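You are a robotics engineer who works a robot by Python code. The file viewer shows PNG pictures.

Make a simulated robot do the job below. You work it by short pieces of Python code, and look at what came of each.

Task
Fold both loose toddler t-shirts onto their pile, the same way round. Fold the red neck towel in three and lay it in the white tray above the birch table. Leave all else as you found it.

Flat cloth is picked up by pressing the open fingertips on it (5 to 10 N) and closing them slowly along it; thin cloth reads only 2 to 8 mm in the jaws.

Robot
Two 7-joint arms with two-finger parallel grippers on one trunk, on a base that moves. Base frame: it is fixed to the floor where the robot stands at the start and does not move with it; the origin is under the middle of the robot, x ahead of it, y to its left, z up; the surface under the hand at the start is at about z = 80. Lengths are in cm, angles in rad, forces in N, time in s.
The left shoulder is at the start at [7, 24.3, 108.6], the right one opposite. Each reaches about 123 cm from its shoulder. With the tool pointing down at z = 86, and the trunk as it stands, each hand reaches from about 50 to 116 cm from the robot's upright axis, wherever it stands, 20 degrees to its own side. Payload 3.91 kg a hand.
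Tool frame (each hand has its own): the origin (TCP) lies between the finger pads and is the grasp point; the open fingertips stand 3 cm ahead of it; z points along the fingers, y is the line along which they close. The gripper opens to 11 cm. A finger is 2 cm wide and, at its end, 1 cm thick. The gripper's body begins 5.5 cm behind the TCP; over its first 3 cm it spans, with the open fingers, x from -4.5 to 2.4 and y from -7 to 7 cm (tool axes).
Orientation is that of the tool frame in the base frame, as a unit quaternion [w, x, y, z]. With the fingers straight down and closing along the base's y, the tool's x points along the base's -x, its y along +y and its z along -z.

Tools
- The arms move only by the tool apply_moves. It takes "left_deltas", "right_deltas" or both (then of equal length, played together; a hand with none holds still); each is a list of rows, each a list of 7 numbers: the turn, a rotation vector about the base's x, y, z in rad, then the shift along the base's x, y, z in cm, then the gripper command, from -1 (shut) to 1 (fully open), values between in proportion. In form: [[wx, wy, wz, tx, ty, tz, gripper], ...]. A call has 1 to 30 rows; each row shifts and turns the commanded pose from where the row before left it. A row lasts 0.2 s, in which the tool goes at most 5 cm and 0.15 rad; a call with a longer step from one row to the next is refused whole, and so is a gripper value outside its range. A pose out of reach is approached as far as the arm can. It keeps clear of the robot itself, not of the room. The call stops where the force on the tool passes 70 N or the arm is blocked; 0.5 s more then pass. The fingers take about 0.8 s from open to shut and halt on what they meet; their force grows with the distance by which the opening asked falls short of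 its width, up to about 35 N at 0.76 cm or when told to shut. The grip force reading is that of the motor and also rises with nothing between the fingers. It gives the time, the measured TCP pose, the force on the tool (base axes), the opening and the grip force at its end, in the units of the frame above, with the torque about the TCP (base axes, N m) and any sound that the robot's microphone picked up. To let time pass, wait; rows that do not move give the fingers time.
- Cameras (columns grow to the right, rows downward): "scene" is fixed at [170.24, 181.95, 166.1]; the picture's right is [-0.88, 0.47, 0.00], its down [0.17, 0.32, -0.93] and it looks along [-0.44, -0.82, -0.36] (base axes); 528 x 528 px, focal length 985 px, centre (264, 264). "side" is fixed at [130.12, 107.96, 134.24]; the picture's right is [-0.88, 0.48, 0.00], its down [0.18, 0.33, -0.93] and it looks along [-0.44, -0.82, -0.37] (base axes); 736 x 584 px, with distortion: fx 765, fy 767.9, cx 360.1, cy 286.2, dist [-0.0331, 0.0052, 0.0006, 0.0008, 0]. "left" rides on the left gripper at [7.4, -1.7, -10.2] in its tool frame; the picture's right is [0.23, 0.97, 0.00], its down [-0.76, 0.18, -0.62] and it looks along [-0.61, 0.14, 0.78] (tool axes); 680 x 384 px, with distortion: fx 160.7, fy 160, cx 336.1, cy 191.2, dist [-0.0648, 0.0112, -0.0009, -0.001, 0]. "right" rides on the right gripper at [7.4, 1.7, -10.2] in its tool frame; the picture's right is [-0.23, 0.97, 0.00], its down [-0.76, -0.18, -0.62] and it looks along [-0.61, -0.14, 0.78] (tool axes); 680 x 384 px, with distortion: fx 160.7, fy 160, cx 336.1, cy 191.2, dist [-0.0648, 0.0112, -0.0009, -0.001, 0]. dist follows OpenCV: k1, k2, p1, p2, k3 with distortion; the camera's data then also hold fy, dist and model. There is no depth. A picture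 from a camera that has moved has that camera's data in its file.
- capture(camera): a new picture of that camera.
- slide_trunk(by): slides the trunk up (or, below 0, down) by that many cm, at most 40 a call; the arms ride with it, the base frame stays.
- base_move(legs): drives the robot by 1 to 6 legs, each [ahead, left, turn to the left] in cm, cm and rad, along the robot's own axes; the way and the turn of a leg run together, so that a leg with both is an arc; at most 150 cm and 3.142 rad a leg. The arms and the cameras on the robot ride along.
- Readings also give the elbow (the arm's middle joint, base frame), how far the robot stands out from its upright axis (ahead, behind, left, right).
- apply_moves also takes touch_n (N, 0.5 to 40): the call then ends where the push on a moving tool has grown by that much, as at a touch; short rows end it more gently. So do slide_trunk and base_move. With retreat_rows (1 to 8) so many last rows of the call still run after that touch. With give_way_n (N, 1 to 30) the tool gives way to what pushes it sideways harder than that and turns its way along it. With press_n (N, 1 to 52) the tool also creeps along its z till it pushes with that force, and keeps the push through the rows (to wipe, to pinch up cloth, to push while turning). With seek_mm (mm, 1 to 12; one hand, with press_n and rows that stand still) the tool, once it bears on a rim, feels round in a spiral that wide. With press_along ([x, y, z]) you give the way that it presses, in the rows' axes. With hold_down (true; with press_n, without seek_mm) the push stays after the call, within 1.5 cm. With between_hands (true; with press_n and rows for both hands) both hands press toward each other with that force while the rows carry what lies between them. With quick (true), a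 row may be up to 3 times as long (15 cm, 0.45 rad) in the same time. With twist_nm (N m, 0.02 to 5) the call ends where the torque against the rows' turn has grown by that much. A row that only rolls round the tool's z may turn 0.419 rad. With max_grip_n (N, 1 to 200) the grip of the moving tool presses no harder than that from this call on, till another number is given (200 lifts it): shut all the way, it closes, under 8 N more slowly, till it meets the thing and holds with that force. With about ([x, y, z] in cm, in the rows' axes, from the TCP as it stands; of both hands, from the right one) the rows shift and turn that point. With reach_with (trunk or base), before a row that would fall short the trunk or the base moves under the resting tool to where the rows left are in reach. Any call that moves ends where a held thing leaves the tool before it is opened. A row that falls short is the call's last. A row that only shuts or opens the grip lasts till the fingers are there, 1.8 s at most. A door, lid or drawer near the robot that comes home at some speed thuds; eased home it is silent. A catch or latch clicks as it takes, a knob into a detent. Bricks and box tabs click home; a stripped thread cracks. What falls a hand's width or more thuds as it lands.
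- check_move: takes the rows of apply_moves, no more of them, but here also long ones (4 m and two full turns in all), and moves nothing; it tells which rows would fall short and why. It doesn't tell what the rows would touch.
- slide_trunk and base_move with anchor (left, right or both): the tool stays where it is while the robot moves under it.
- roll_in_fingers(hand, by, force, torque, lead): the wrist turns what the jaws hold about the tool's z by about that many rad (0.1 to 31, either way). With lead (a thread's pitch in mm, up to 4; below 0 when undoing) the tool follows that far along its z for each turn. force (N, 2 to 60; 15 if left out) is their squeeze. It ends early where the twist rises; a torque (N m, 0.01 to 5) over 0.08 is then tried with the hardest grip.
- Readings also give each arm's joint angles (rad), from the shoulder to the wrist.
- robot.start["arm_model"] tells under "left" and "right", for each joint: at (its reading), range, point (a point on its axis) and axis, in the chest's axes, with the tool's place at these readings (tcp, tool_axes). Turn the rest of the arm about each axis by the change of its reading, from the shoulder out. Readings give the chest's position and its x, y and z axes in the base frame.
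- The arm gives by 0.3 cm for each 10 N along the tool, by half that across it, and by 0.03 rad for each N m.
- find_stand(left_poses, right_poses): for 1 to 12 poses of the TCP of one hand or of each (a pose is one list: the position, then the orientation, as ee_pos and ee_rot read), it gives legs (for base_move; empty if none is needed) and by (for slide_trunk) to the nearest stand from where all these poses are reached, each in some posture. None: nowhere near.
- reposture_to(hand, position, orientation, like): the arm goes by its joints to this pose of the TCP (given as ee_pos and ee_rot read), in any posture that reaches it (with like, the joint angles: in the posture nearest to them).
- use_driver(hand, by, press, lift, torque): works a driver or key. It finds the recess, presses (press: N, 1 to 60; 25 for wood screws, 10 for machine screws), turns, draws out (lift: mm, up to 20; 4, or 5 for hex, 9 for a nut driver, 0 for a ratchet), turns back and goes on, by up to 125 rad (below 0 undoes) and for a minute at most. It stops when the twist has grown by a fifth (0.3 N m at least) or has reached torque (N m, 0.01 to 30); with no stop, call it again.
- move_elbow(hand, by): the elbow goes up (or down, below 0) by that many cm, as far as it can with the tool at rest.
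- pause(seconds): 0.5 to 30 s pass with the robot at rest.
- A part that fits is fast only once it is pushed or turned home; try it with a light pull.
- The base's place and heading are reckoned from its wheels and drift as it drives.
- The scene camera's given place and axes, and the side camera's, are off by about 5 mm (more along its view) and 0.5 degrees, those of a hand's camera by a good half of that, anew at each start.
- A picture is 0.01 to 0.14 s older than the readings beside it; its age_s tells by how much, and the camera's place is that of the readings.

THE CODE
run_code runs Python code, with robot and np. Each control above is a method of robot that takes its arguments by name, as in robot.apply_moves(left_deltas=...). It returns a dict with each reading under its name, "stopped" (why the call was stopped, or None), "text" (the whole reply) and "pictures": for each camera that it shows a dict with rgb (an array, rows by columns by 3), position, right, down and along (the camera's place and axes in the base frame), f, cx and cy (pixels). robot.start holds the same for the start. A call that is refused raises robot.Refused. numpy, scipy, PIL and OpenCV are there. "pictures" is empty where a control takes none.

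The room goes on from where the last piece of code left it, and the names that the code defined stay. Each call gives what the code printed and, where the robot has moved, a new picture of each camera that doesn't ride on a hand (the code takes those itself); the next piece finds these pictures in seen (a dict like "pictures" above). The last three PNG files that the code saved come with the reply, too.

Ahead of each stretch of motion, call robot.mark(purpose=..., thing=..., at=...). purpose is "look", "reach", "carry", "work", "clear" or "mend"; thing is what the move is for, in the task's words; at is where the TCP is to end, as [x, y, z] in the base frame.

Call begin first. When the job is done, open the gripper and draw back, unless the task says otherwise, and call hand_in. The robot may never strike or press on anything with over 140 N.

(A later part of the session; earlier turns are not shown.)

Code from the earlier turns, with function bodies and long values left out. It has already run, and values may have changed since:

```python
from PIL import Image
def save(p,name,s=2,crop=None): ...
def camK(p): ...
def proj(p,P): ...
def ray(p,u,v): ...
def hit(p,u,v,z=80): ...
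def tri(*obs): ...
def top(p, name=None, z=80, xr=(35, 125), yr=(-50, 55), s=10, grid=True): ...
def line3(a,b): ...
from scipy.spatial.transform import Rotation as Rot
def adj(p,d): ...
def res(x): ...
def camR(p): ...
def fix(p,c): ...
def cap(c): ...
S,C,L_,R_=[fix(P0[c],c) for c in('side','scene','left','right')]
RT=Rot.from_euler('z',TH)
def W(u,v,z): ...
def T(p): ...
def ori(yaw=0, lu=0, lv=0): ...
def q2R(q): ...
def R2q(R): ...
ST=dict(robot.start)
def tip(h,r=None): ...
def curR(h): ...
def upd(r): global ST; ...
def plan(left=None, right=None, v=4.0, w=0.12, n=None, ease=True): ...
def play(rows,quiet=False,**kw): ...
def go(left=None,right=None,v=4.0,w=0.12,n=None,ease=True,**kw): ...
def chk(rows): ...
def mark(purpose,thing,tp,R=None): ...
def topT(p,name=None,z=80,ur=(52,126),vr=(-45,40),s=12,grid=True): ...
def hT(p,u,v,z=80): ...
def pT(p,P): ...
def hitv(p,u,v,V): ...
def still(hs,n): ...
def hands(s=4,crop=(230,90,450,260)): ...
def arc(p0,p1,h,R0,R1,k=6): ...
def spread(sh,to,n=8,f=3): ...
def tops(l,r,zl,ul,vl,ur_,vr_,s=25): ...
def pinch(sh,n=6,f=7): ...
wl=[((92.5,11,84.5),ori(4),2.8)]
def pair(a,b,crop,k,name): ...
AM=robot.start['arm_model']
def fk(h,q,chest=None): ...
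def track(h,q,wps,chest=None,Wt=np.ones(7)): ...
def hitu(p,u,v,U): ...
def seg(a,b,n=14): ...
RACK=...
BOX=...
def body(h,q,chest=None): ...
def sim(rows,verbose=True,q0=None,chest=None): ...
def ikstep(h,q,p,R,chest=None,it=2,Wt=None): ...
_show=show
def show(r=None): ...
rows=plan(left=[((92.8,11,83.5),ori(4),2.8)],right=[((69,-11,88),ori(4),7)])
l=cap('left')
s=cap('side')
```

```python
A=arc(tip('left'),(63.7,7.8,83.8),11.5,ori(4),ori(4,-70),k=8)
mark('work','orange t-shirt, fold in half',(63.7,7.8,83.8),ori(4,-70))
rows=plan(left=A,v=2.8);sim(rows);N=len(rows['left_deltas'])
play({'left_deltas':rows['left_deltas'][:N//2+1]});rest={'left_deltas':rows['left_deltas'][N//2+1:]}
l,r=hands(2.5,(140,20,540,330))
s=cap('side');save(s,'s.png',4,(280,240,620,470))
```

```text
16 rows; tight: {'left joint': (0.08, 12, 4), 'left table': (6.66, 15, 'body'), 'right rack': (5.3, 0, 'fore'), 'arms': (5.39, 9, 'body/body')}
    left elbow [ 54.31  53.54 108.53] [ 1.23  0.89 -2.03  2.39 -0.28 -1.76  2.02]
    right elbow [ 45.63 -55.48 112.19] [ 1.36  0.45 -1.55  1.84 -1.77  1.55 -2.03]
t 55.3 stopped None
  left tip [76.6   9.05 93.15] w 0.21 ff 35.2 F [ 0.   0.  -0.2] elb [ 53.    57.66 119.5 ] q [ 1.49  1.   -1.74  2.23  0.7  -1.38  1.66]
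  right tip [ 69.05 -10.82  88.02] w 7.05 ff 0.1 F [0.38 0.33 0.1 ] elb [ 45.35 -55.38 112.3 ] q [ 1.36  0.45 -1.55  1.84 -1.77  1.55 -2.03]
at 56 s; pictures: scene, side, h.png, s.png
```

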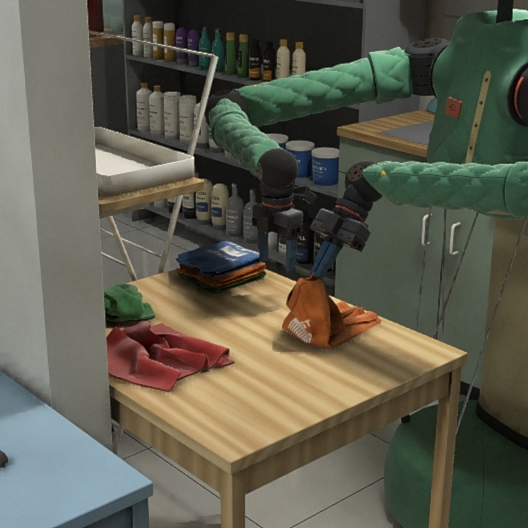

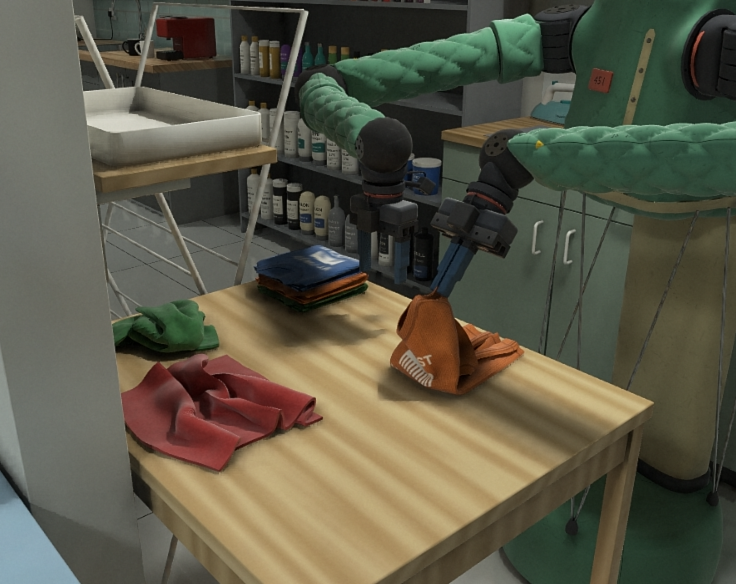

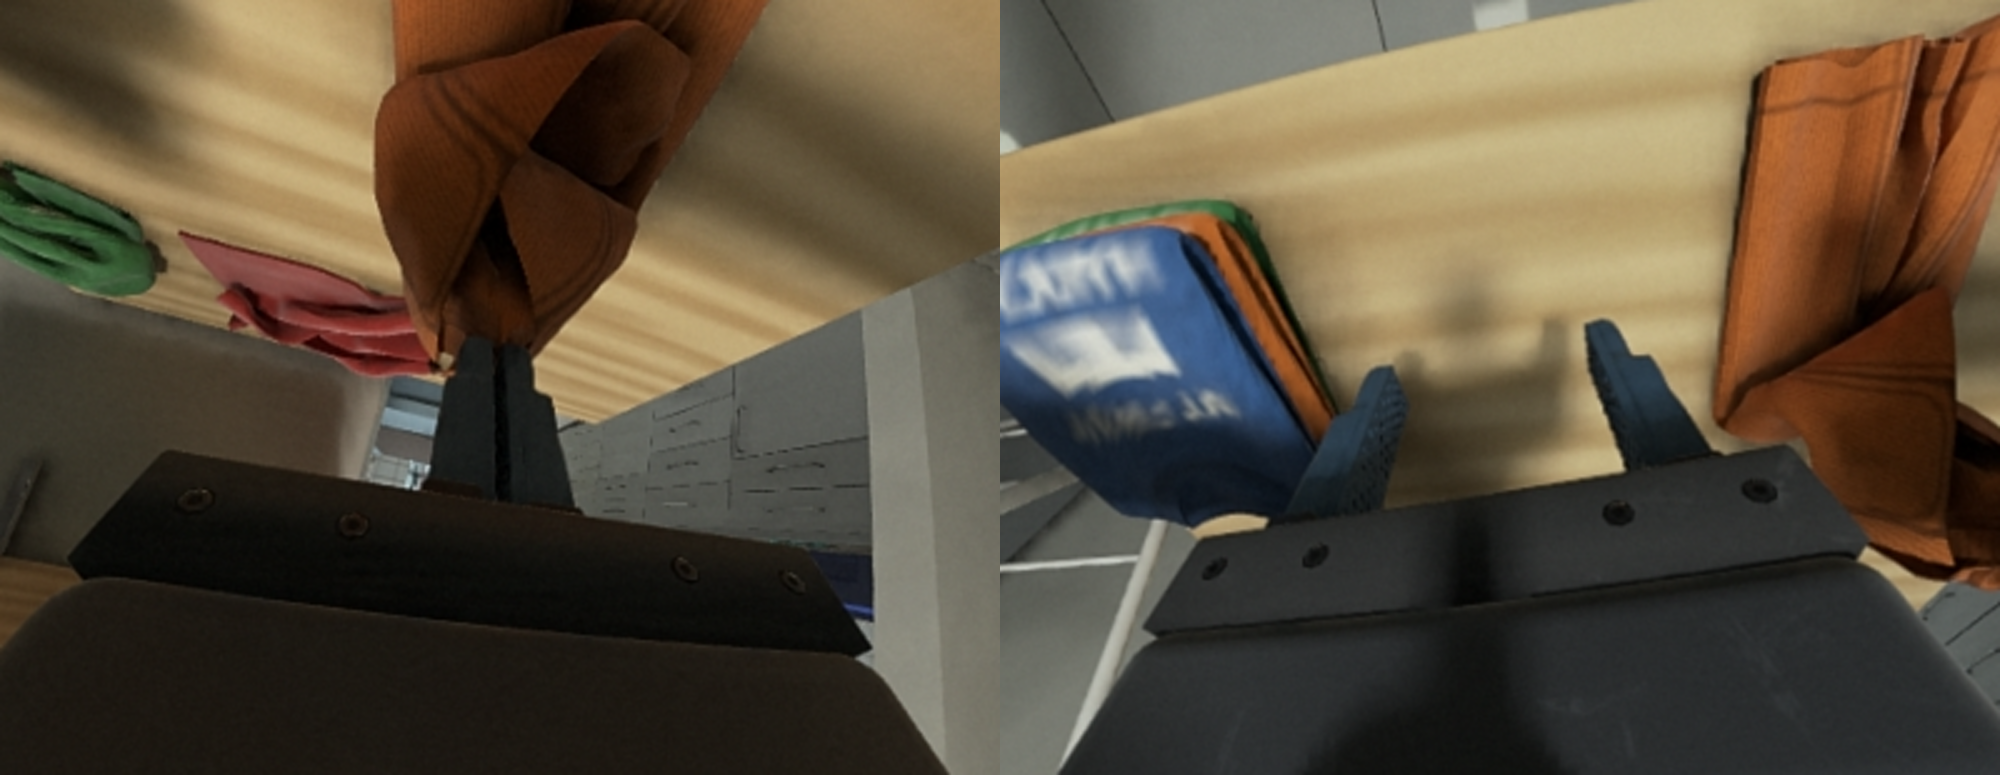

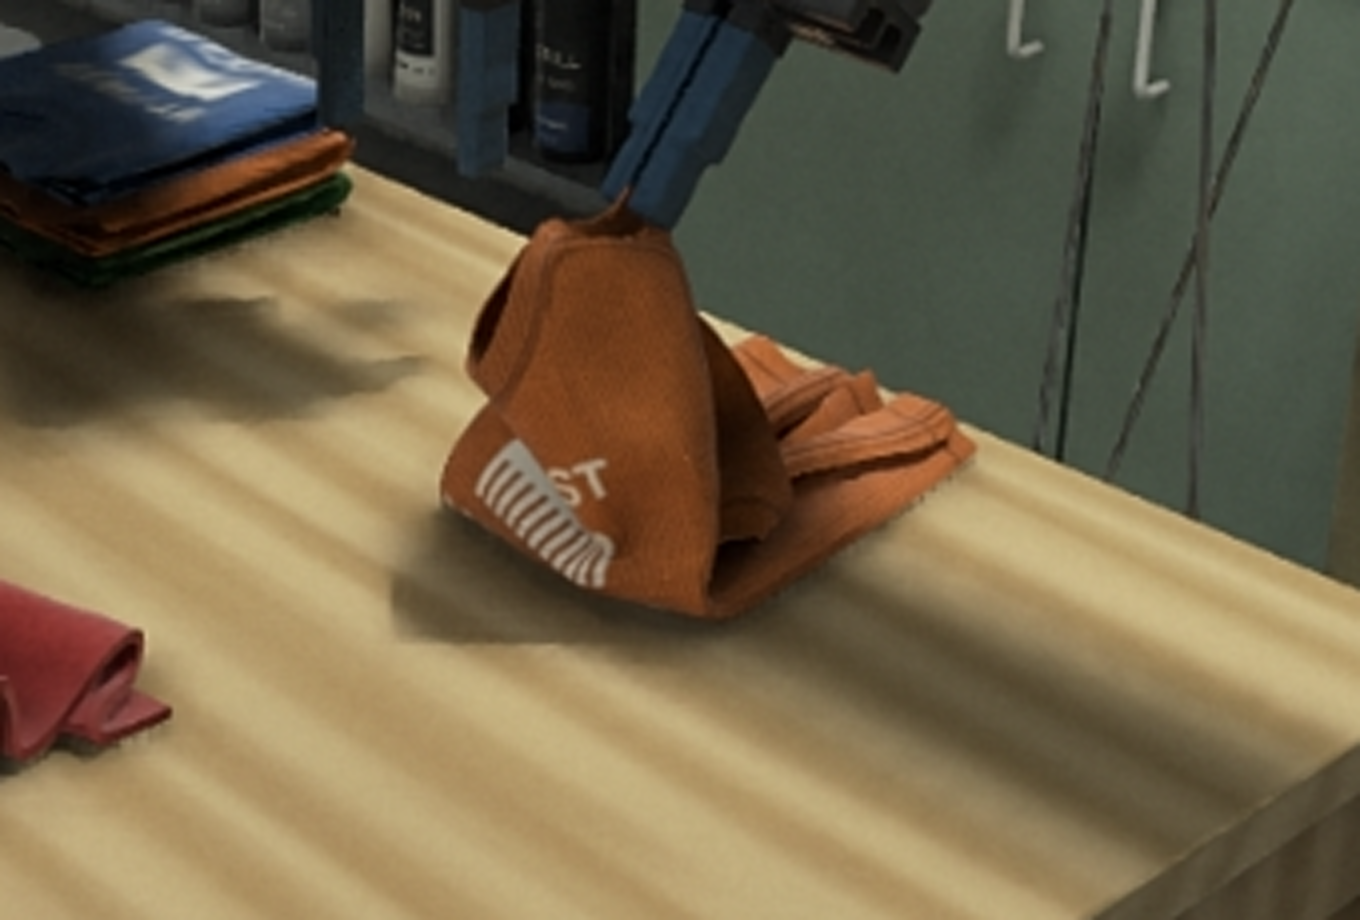

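```python
play(rest)
l,r=hands(2.5,(140,20,540,330))
s=cap('side');save(s,'s.png',6,(400,270,600,420))
```

```text
t 59.0 stopped None
  left tip [63.65  7.85 83.55] w 0.21 ff 34.8 F [ 0.2  -0.04 -0.1 ] elb [ 53.48  53.87 107.8 ] q [ 1.2   0.89 -2.    2.38 -0.3  -1.75  2.01]
  right tip [ 69.03 -10.8   88.03] w 7.05 ff 0.1 F [0.  0.  0.1] elb [ 45.35 -55.38 112.3 ] q [ 1.36  0.45 -1.55  1.84 -1.77  1.55 -2.03]
at 60 s; pictures: scene, side, h.png, s.png
```

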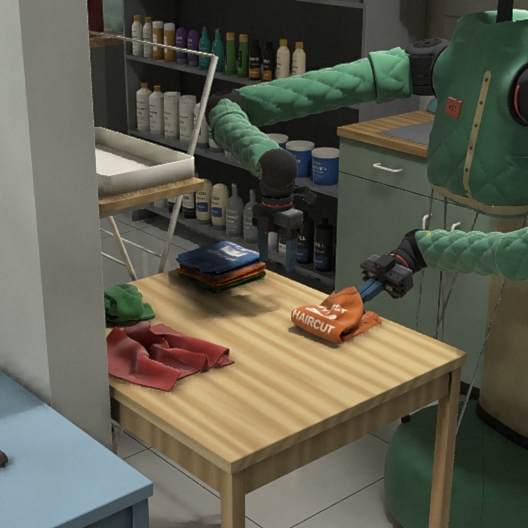

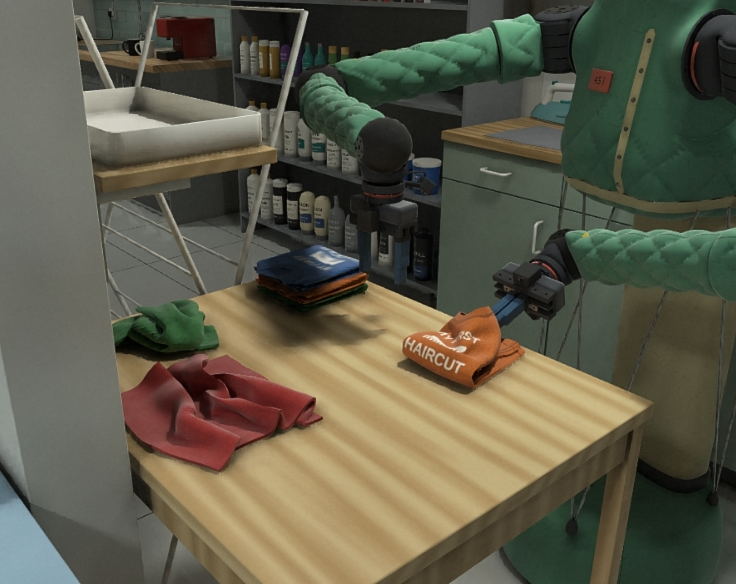

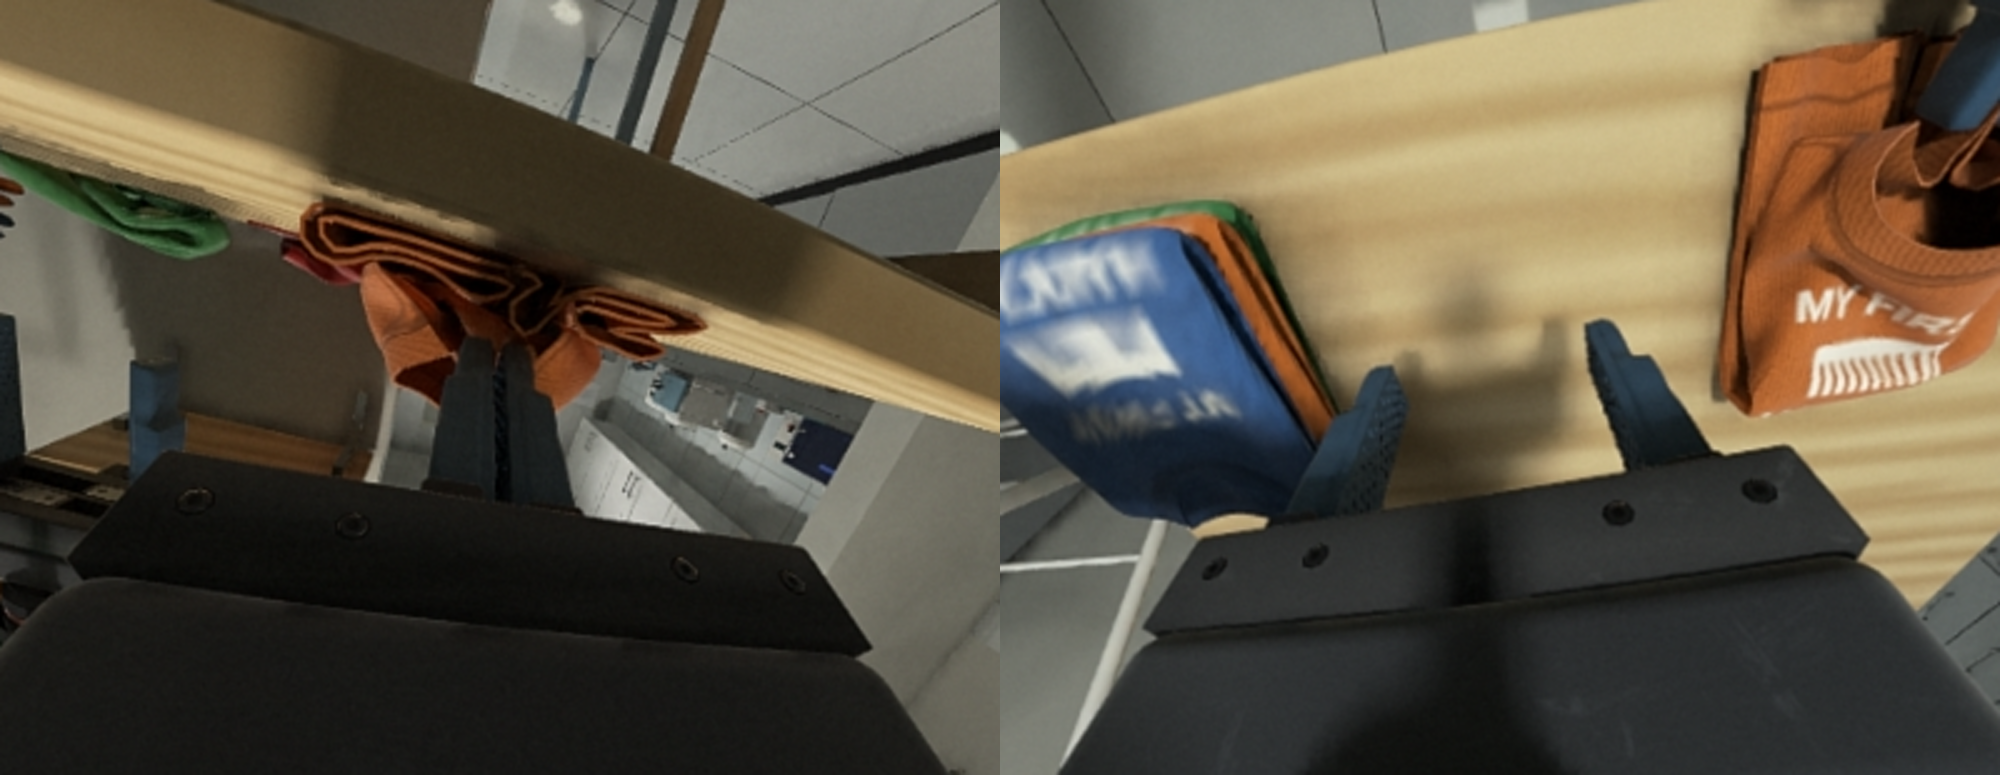

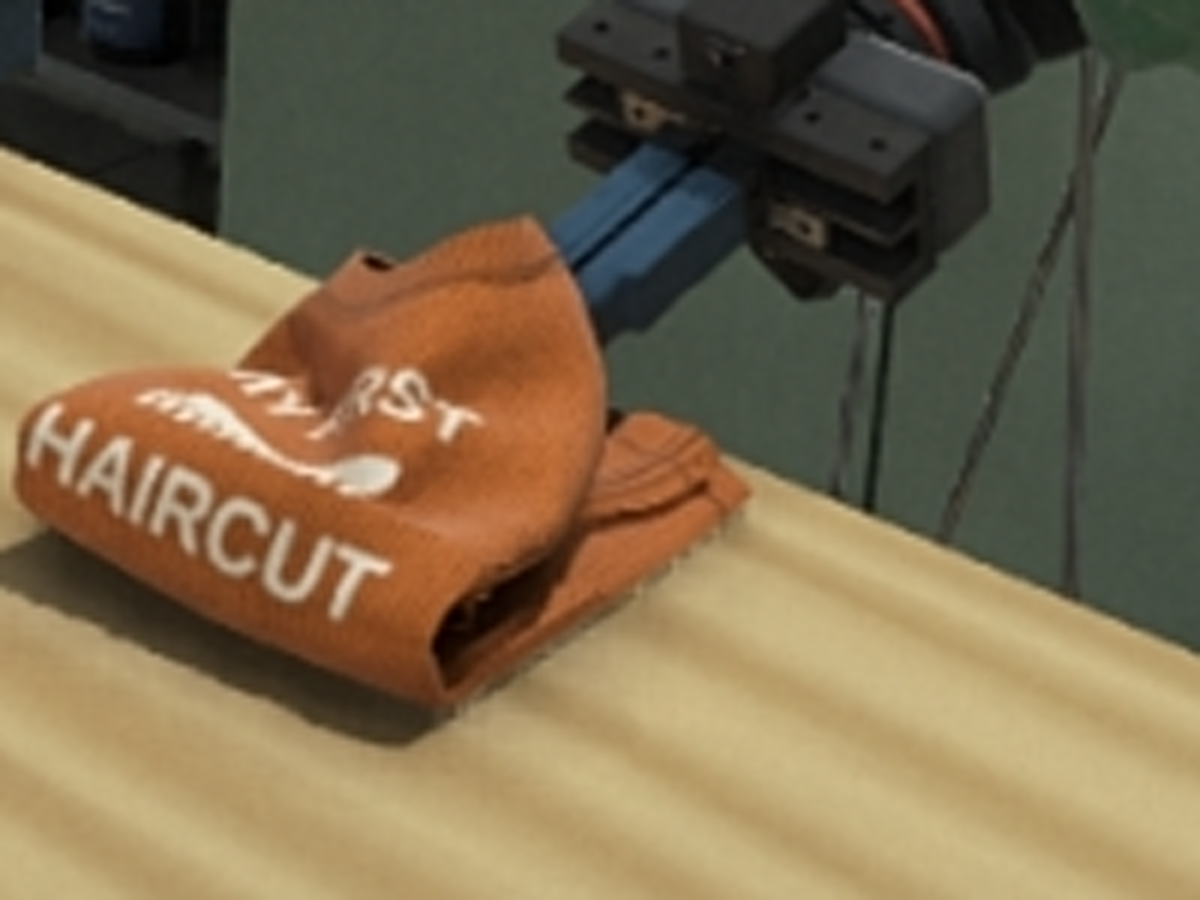

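```python
mark('clear','orange t-shirt, collar',(55,7.5,84),ori(94,-62))
rows=plan(left=[((62.9,7.7,83.2),None,1.2),((62,7.7,83.2),None,3.5),((57.5,7.5,85),ori(20,-66),4),((55.5,7.4,84),ori(94,-60),7)],v=2.5);sim(rows);chk(rows)
```

```text
16 rows; tight: {'left joint': (0.0, 6, 4), 'left table': (6.62, 0, 'body'), 'right rack': (5.4, 15, 'fore')}
    left elbow [29.03 55.38 83.22] [ 0.17  0.78 -0.93  2.51 -0.43 -1.65  2.9 ]
    right elbow [ 45.59 -55.36 112.2 ] [ 1.36  0.45 -1.55  1.84 -1.77  1.55 -2.03]
16 rows: every row is in reach
at 60 s; pictures: scene, side
```

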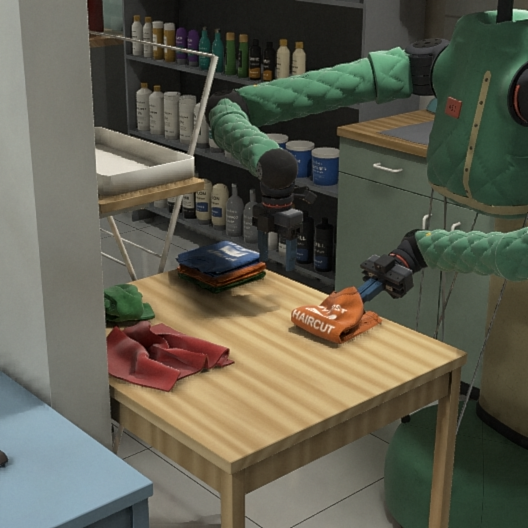

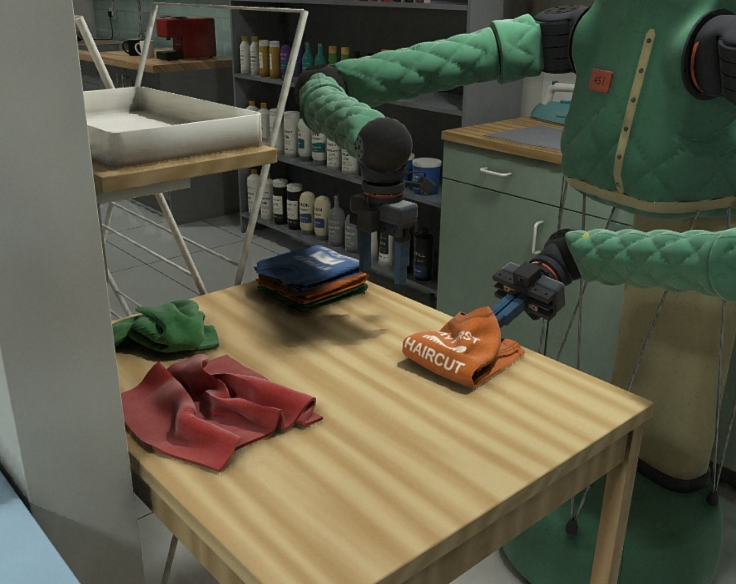

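```python
mark('clear','orange t-shirt, collar',(58.5,7.5,84.5),ori(4,-62))
go(left=[((62.9,7.7,83.2),None,1.2),((62,7.7,83.2),None,3.5),((58.5,7.5,84.5),ori(4,-62),4)],v=1.6)
l,r=hands(2.5,(140,20,540,330))
s=cap('side');save(s,'s.png',6,(390,270,590,420))
```

```text
t 61.6 stopped None
  left tip [58.56  7.45 84.44] w 4.02 ff 0.1 F [ 0.1  -0.02 -0.1 ] elb [ 53.51  53.55 107.3 ] q [ 1.19  0.89 -1.98  2.49 -0.17 -1.8   2.  ]
  right tip [ 69.02 -10.8   88.02] w 7.05 ff 0.1 F [ 0.12  0.08 -0.2 ] elb [ 45.35 -55.38 112.2 ] q [ 1.36  0.45 -1.55  1.84 -1.77  1.55 -2.03]
at 62 s; pictures: scene, side, h.png, s.png
```

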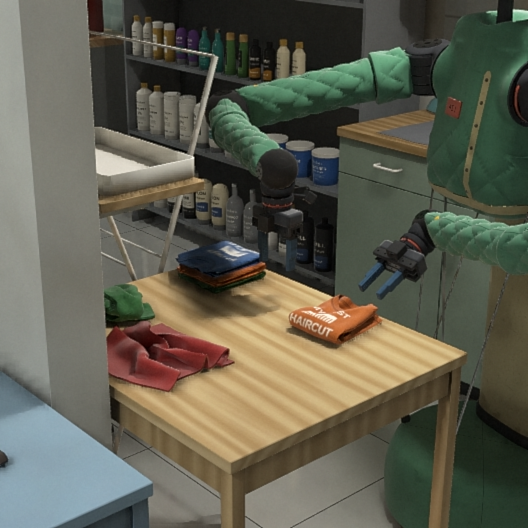

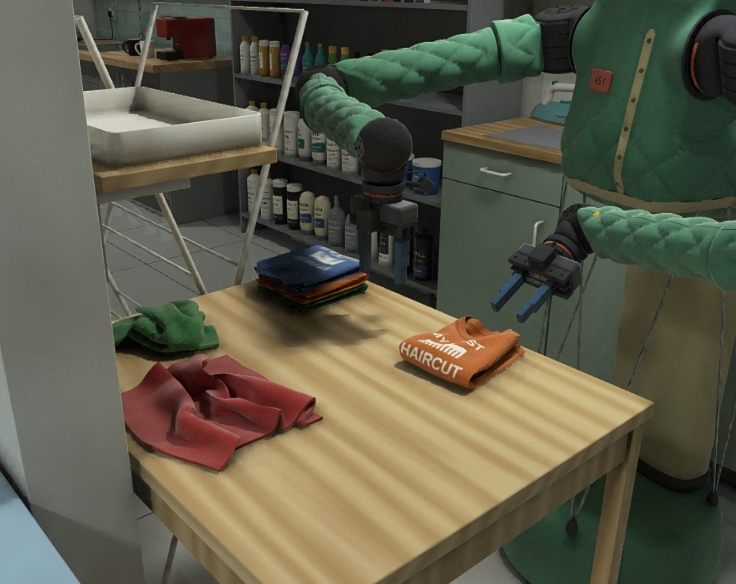

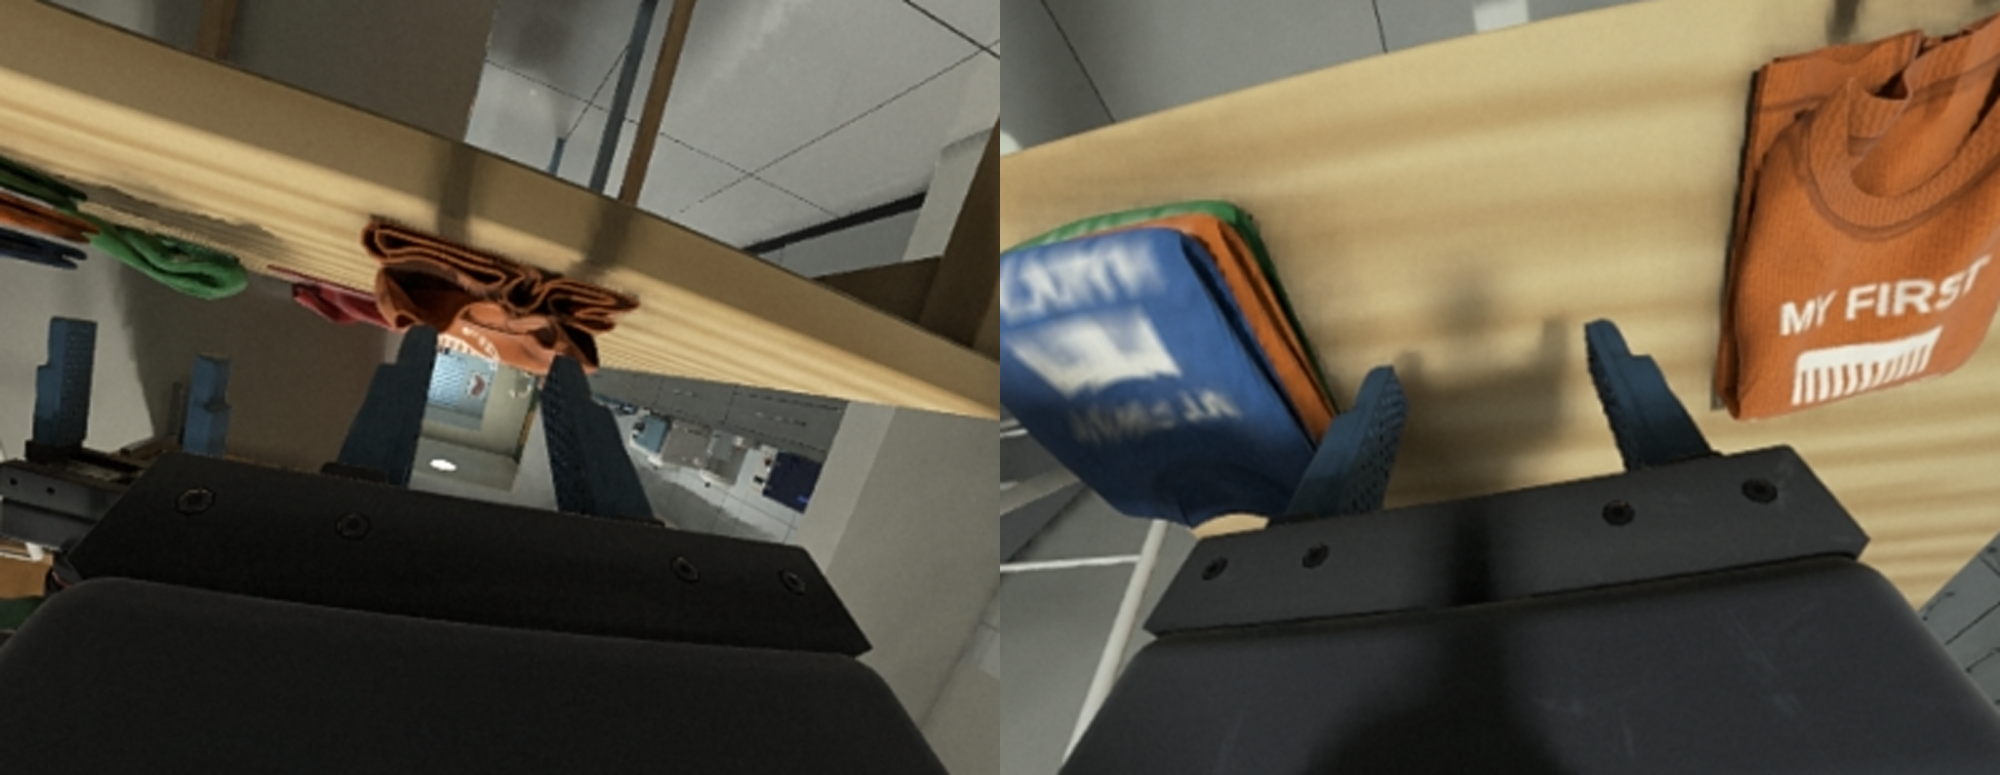

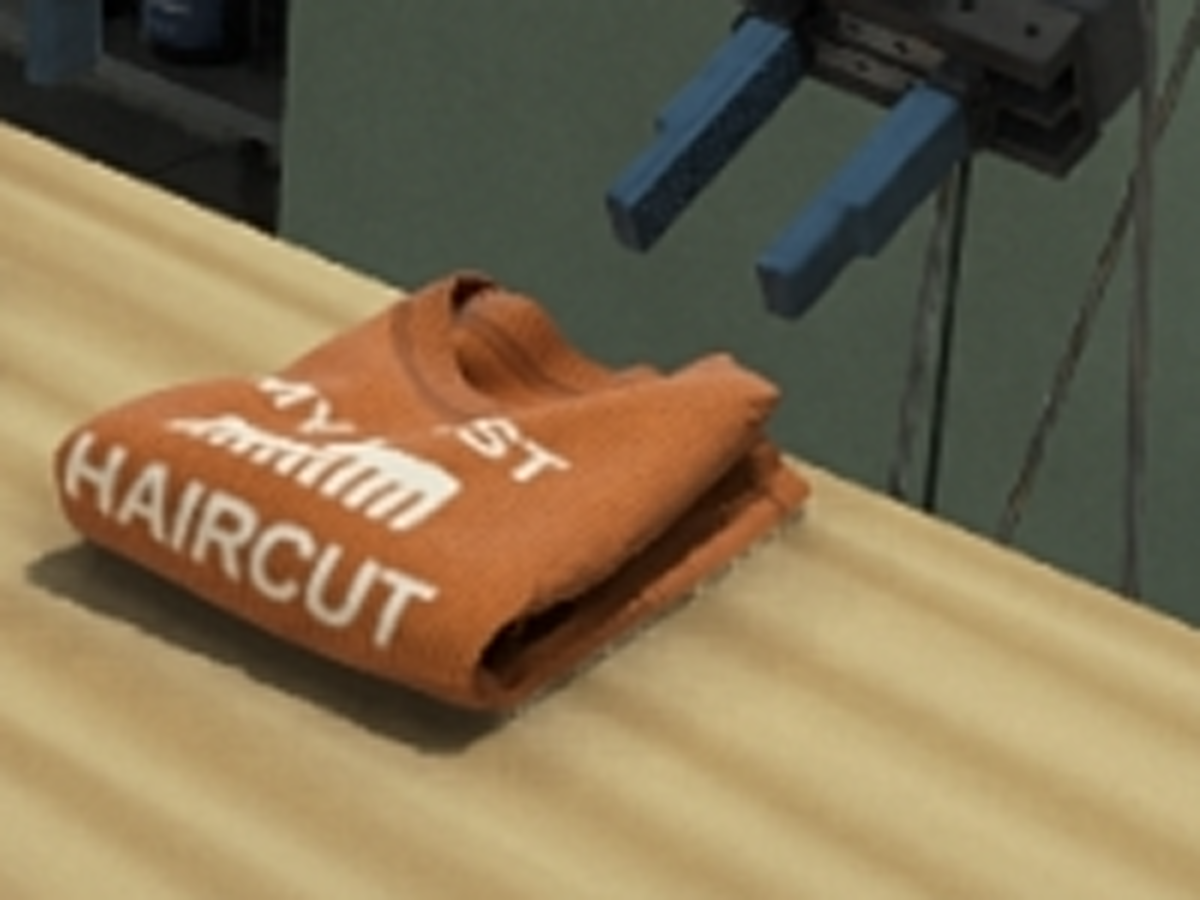

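```python
a=topT(r,z=83,ur=(55,85),vr=(-5,22),s=25);b=topT(s,z=83,ur=(55,85),vr=(-5,22),s=25)
Image.fromarray(np.hstack([a,b])).save('a.png')
def rp(x,y): return (r,140+(x-1000)/2.5,20+y/2.5)
def sp(x,y): return (s,390+x/6,270+y/6)
def lp(x,y): return (l,140+x/2.5,20+y/2.5)
for nm,o in dict(combL=(rp(1797,352),sp(205,418)),combR=(rp(1940,328),sp(462,485)),M=(rp(1783,308),sp(262,380)),necktip=(rp(1848,68),sp(465,275))).items():
    X,e=tri(*o);print(nm,T(X),e)
print(hT(*sp(495,710),80.3),hT(*sp(808,492),80.3),hT(*rp(1762,65),80.5),hT(*rp(1718,405),80.3))
save(l,'l.png',8,(270,90,410,190))
```

```text
combL [73.6   4.26 82.93] [0.2995353301255607, 0.2995353301255589]
combR [72.65 11.44 83.42] [0.20852019049377973, 0.2085201904937819]
M [70.87  3.2  82.76] [0.021406046634913623, 0.021406046634900526]
necktip [62.    2.72 83.16] [0.30936329410852065, 0.309363294108512]
[75.86 15.86 80.3 ] [60.98 13.54 80.3 ] [61.25  1.31 80.5 ] [78.34  2.4  80.3 ]
at 62 s; pictures: a.png, l.png
```

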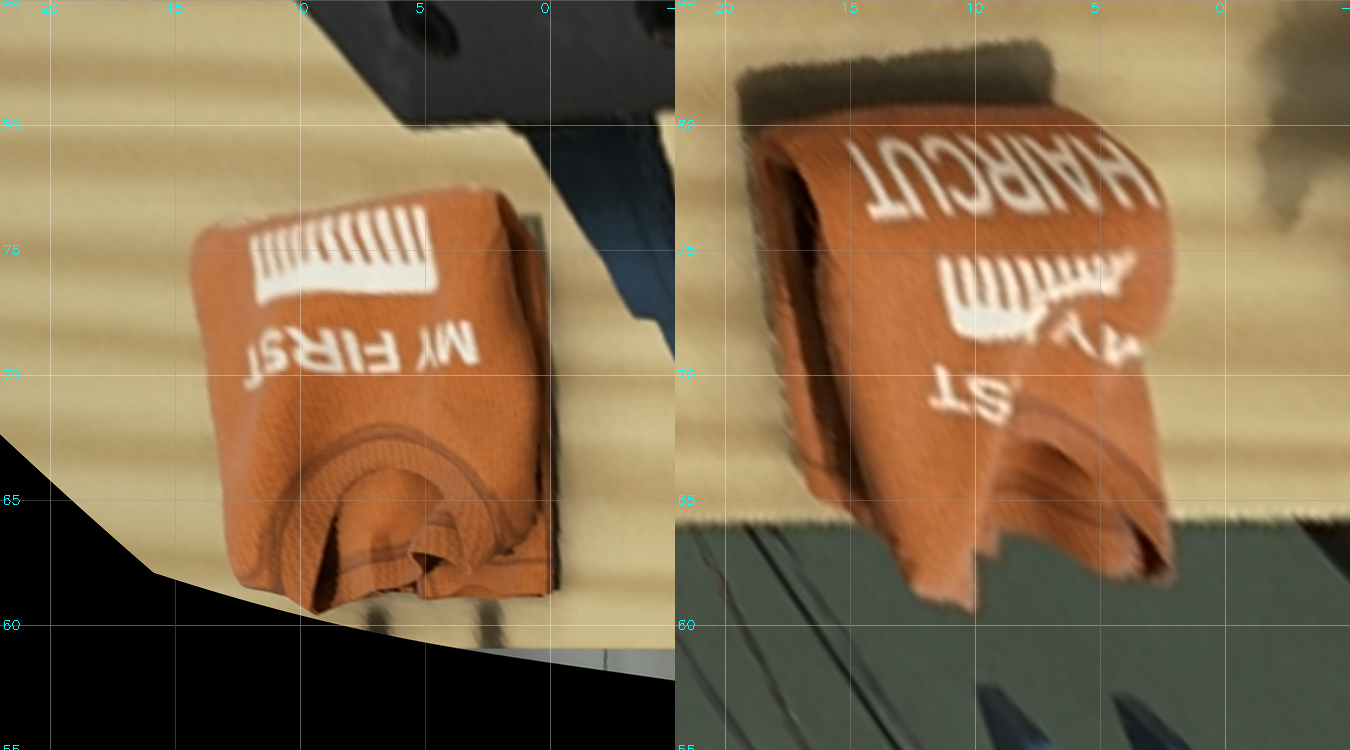

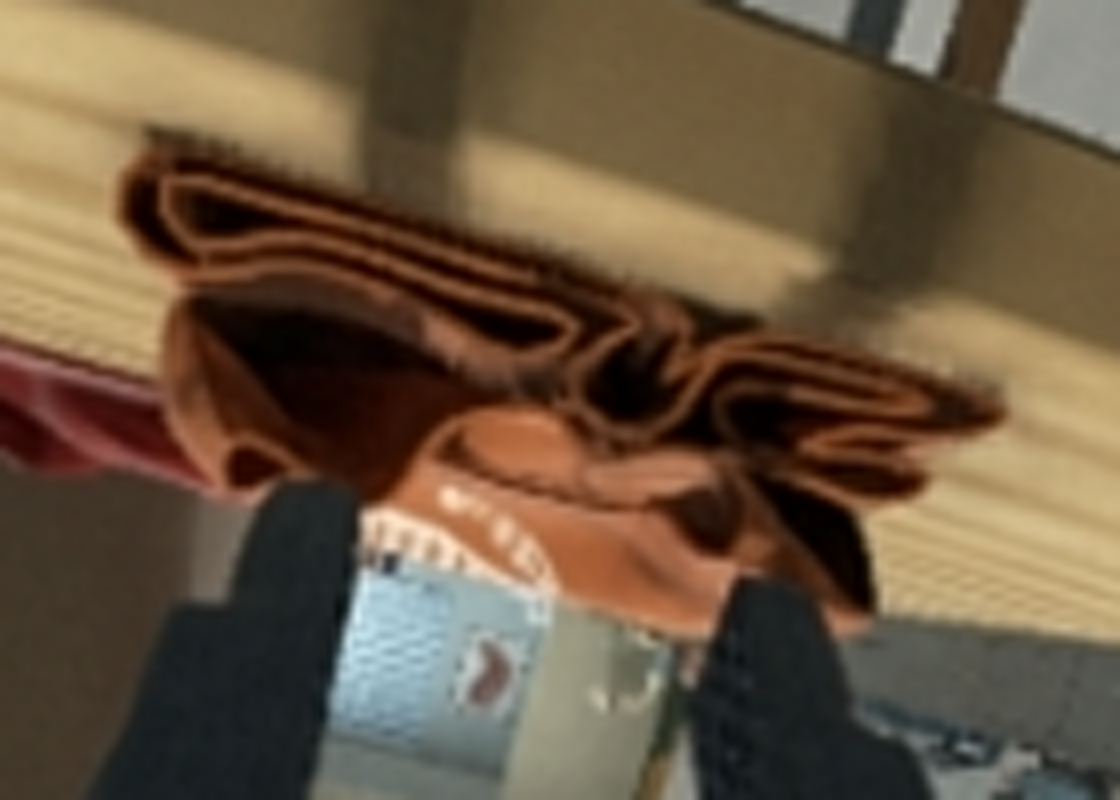

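```python
print('left slab foot',hT(L_,452,170,0),hT(L_,452,170,80))
def spin(phi,R): return Rot.from_euler('z',phi,degrees=True)*R
RP=spin(4,ori(90,-86))
A=[((56.5,7.2,83.5),spin(4,ori(45,-76)),5),((56.5,7,83),RP,6),((58.1,7,82.7),RP,6)]
B=[((77,-4,88),ori(5),7),((80.5,8.8,85),ori(5),7),((80.5,8.8,80.5),ori(5),7)]
rows=plan(left=A,right=B,v=3.5);sim(rows);chk(rows);rows1=rows
A2=A+[(None,None,None),((58.1,7,80.3),None,0),((58.1,7,81),None,0)];B2=B+[((69.6,7.9,80.5),None,None),(None,None,None),((71,0,90),None,None)]
A2+=[((60,7,93),spin(0,ori(90,-70)),0),((68,0,98),spin(-45,ori(90,-60)),0),((72,-14,98),spin(-90,ori(90,-55)),0),((72,-25,96),spin(-140,ori(90,-55)),0),((71.5,-29,93),spin(-180,ori(90,-58)),0),((73,-29,87),spin(-180,ori(90,-60)),0)]
B2+=[((62,-18,92),None,None),((50,-32,92),None,None)]+[(None,None,None)]*4
rows=plan(left=A2,right=B2);sim(rows);chk(rows)
```

```text
left slab foot [123.76 116.93   0.  ] [77.1  47.52 80.  ]
16 rows; tight: {'left joint': (0.0, 13, 7), 'right rack': (4.1, 5, 'fore')}
    left elbow [21.86 53.16 79.13] [ 0.01  0.69 -0.9   2.34 -1.05 -1.42  2.95]
    right elbow [ 53.48 -33.43 108.69] [ 1.31  0.01 -1.59  1.3  -1.82  1.48 -2.14]
16 rows: every row is in reach
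63 rows; tight: {'left joint': (0.0, 29, 4), 'left shelf': (2.59, 58, 'wrist'), 'left pile': (2.78, 62, 'body'), 'left table': (4.93, 49, 'upper'), 'right joint': (0.19, 38, 4), 'right rack': (4.08, 5, 'fore')}
    left elbow [ 63.99  11.35 110.39] [ 1.35  0.08 -1.68  0.89  2.39 -1.87 -0.48]
    right elbow [ 23.06 -74.61 116.27] [ 1.37  1.   -1.53  2.32 -1.74  1.55 -2.13]
63 rows: left hand would fall short: row 10, 11, 12, 13 (row 10: joint 4 at its end (1 is at the shoulder); short by 0.3 cm and 0.0 rad; another posture of the arm reaches the last pose; with reach_with the robot looks for a place from which the rows are in reach)
at 62 s; pictures: scene, side
```

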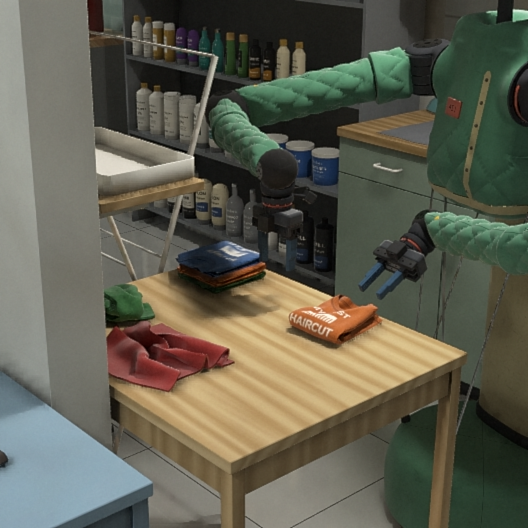

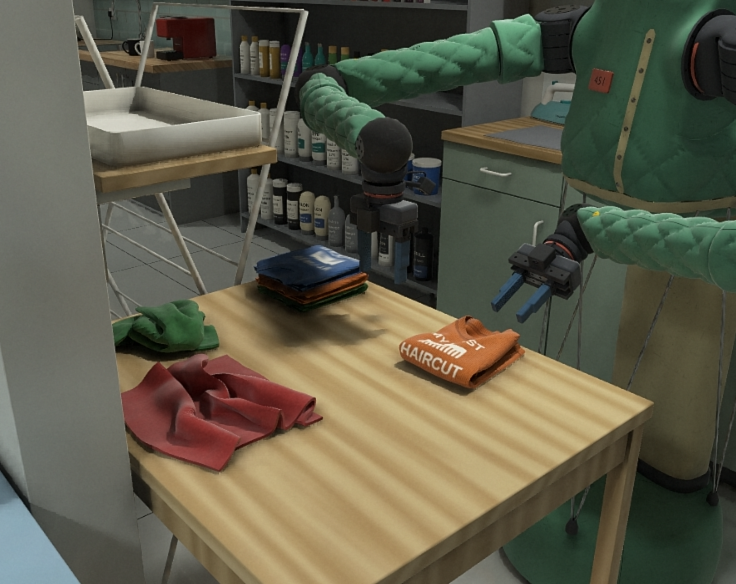

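```python
mark('reach','folded orange t-shirt',(58.1,7,82.7),RP)
play(rows1)
l,r=hands(2.5,(140,20,540,330))
s=cap('side');save(s,'s.png',5,(360,230,620,420))
```

```text
t 66.0 stopped None
  left tip [58.09  6.99 82.69] w 6.0 ff 0.0 F [ 0.08 -0.12 -0.3 ] elb [26.37 54.47 81.4 ] q [ 0.12  0.75 -1.03  2.34 -1.02 -1.5   3.  ]
  right tip [80.56  8.74 80.5 ] w 7.05 ff 0.0 F [-0.12 -0.08 -0.1 ] elb [ 53.25 -33.68 108.8 ] q [ 1.31  0.01 -1.59  1.31 -1.82  1.47 -2.14]
at 66 s; pictures: scene, side, h.png, s.png
```

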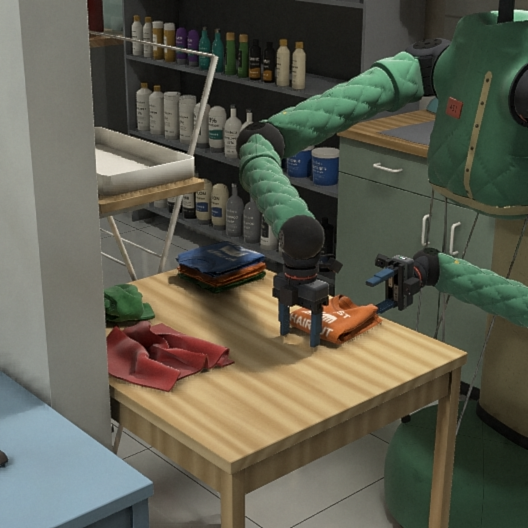

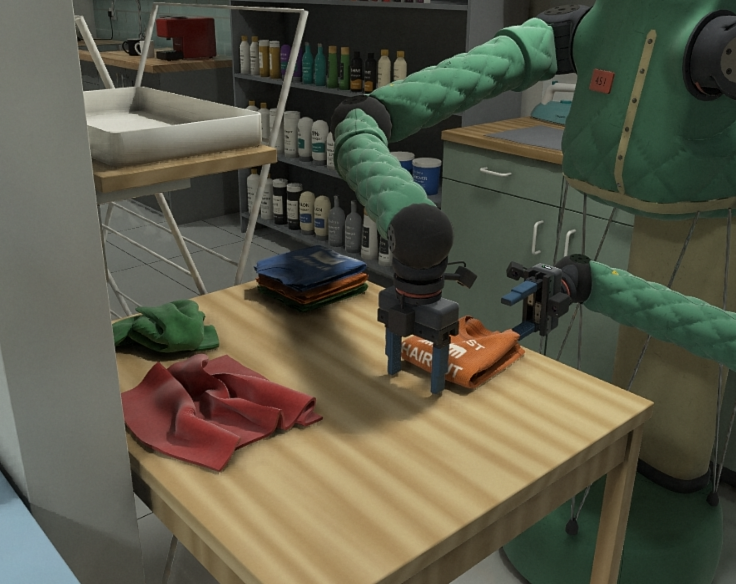

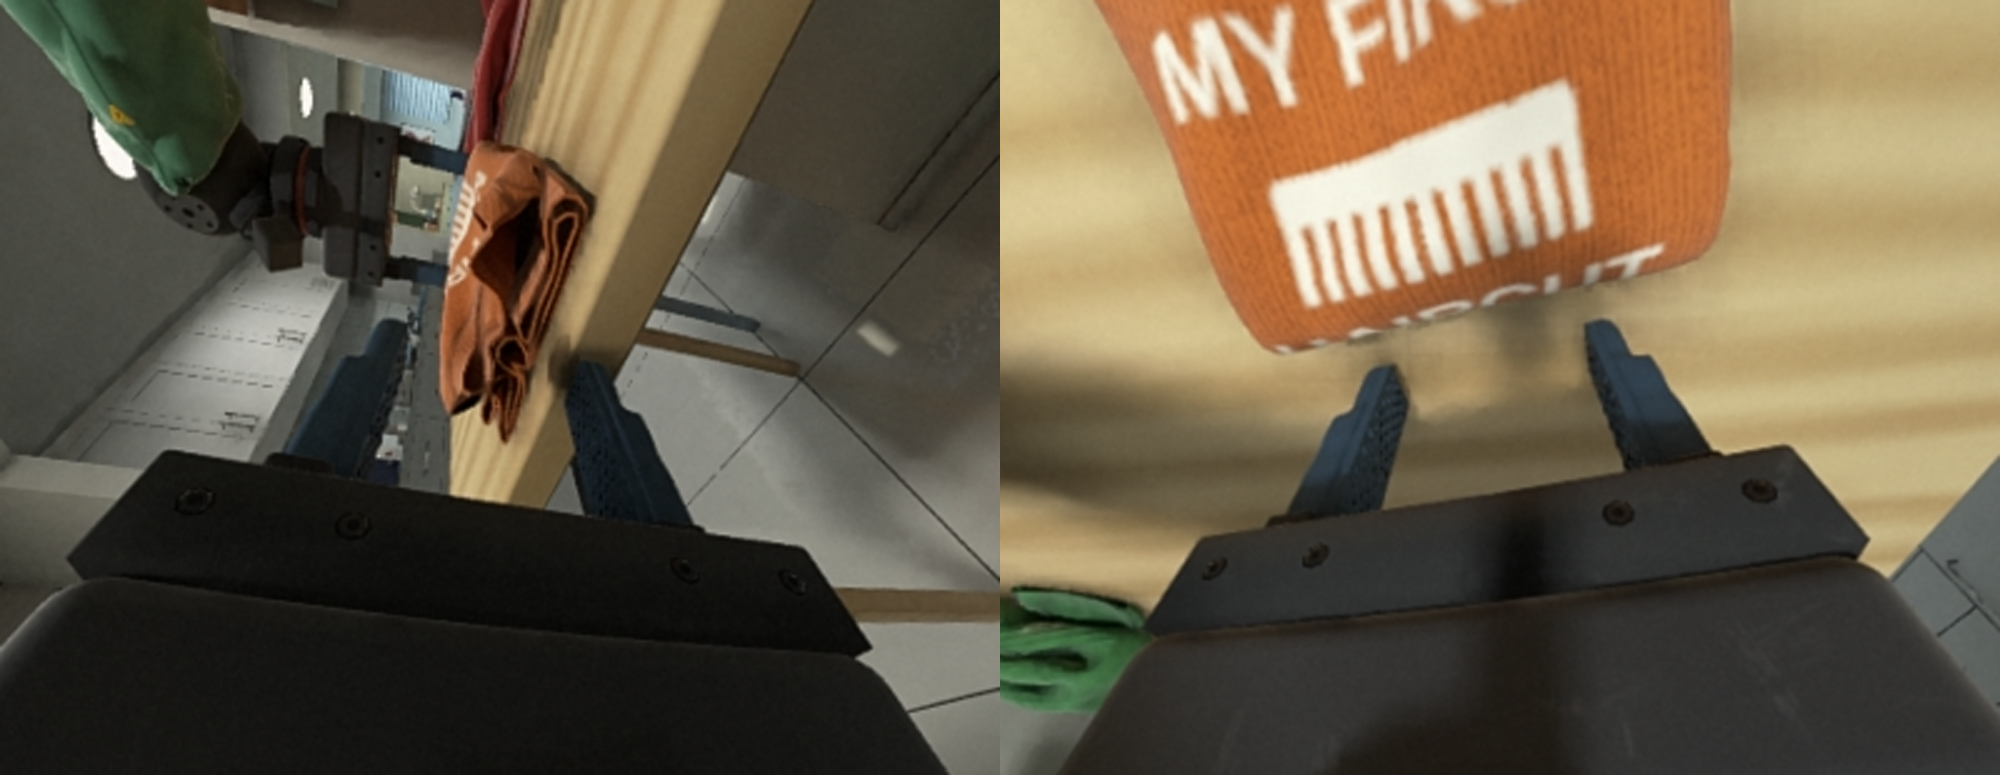

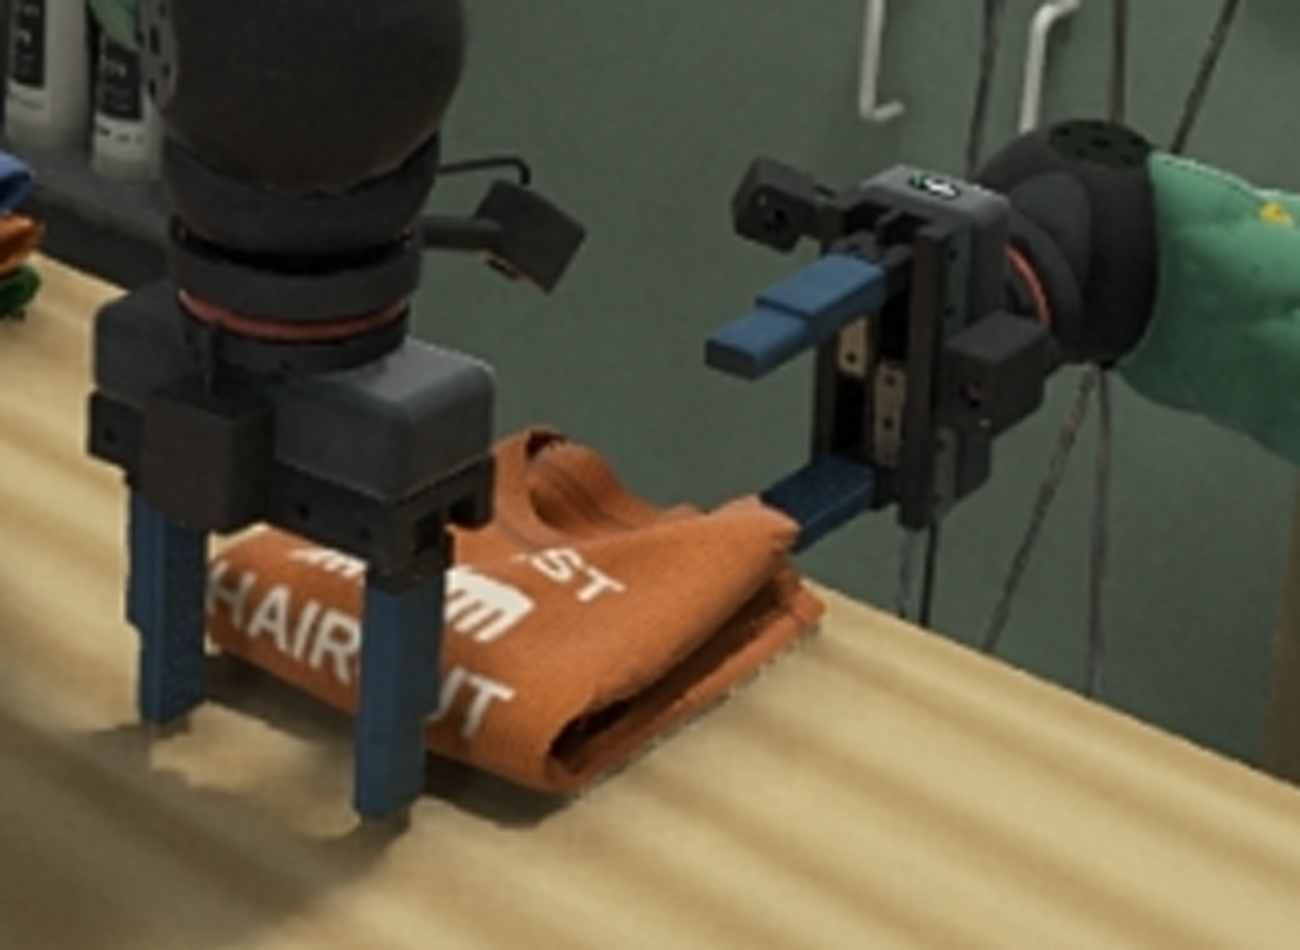

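```python
mark('work','folded orange t-shirt, slide it into the left jaws',(69.5,7.9,80.5))
go(right=[((69.5,7.9,80.5),ori(5),None)],v=1.3)
l,r=hands(2.5,(140,20,540,330))
s=cap('side');save(s,'s.png',5,(380,230,640,420))
```

```text
t 68.4 stopped None
  left tip [58.07  6.98 82.68] w 6.0 ff 0.1 F [ 0.08 -0.12 -0.5 ] elb [26.37 54.47 81.4 ] q [ 0.12  0.75 -1.03  2.34 -1.02 -1.5   3.01]
  right tip [69.45  7.87 80.5 ] w 7.05 ff 0.1 F [0.79 0.34 0.  ] elb [ 51.82 -39.2  107.9 ] q [ 1.3   0.12 -1.63  1.62 -1.86  1.49 -1.93]
at 69 s; pictures: scene, side, h.png, s.png
```

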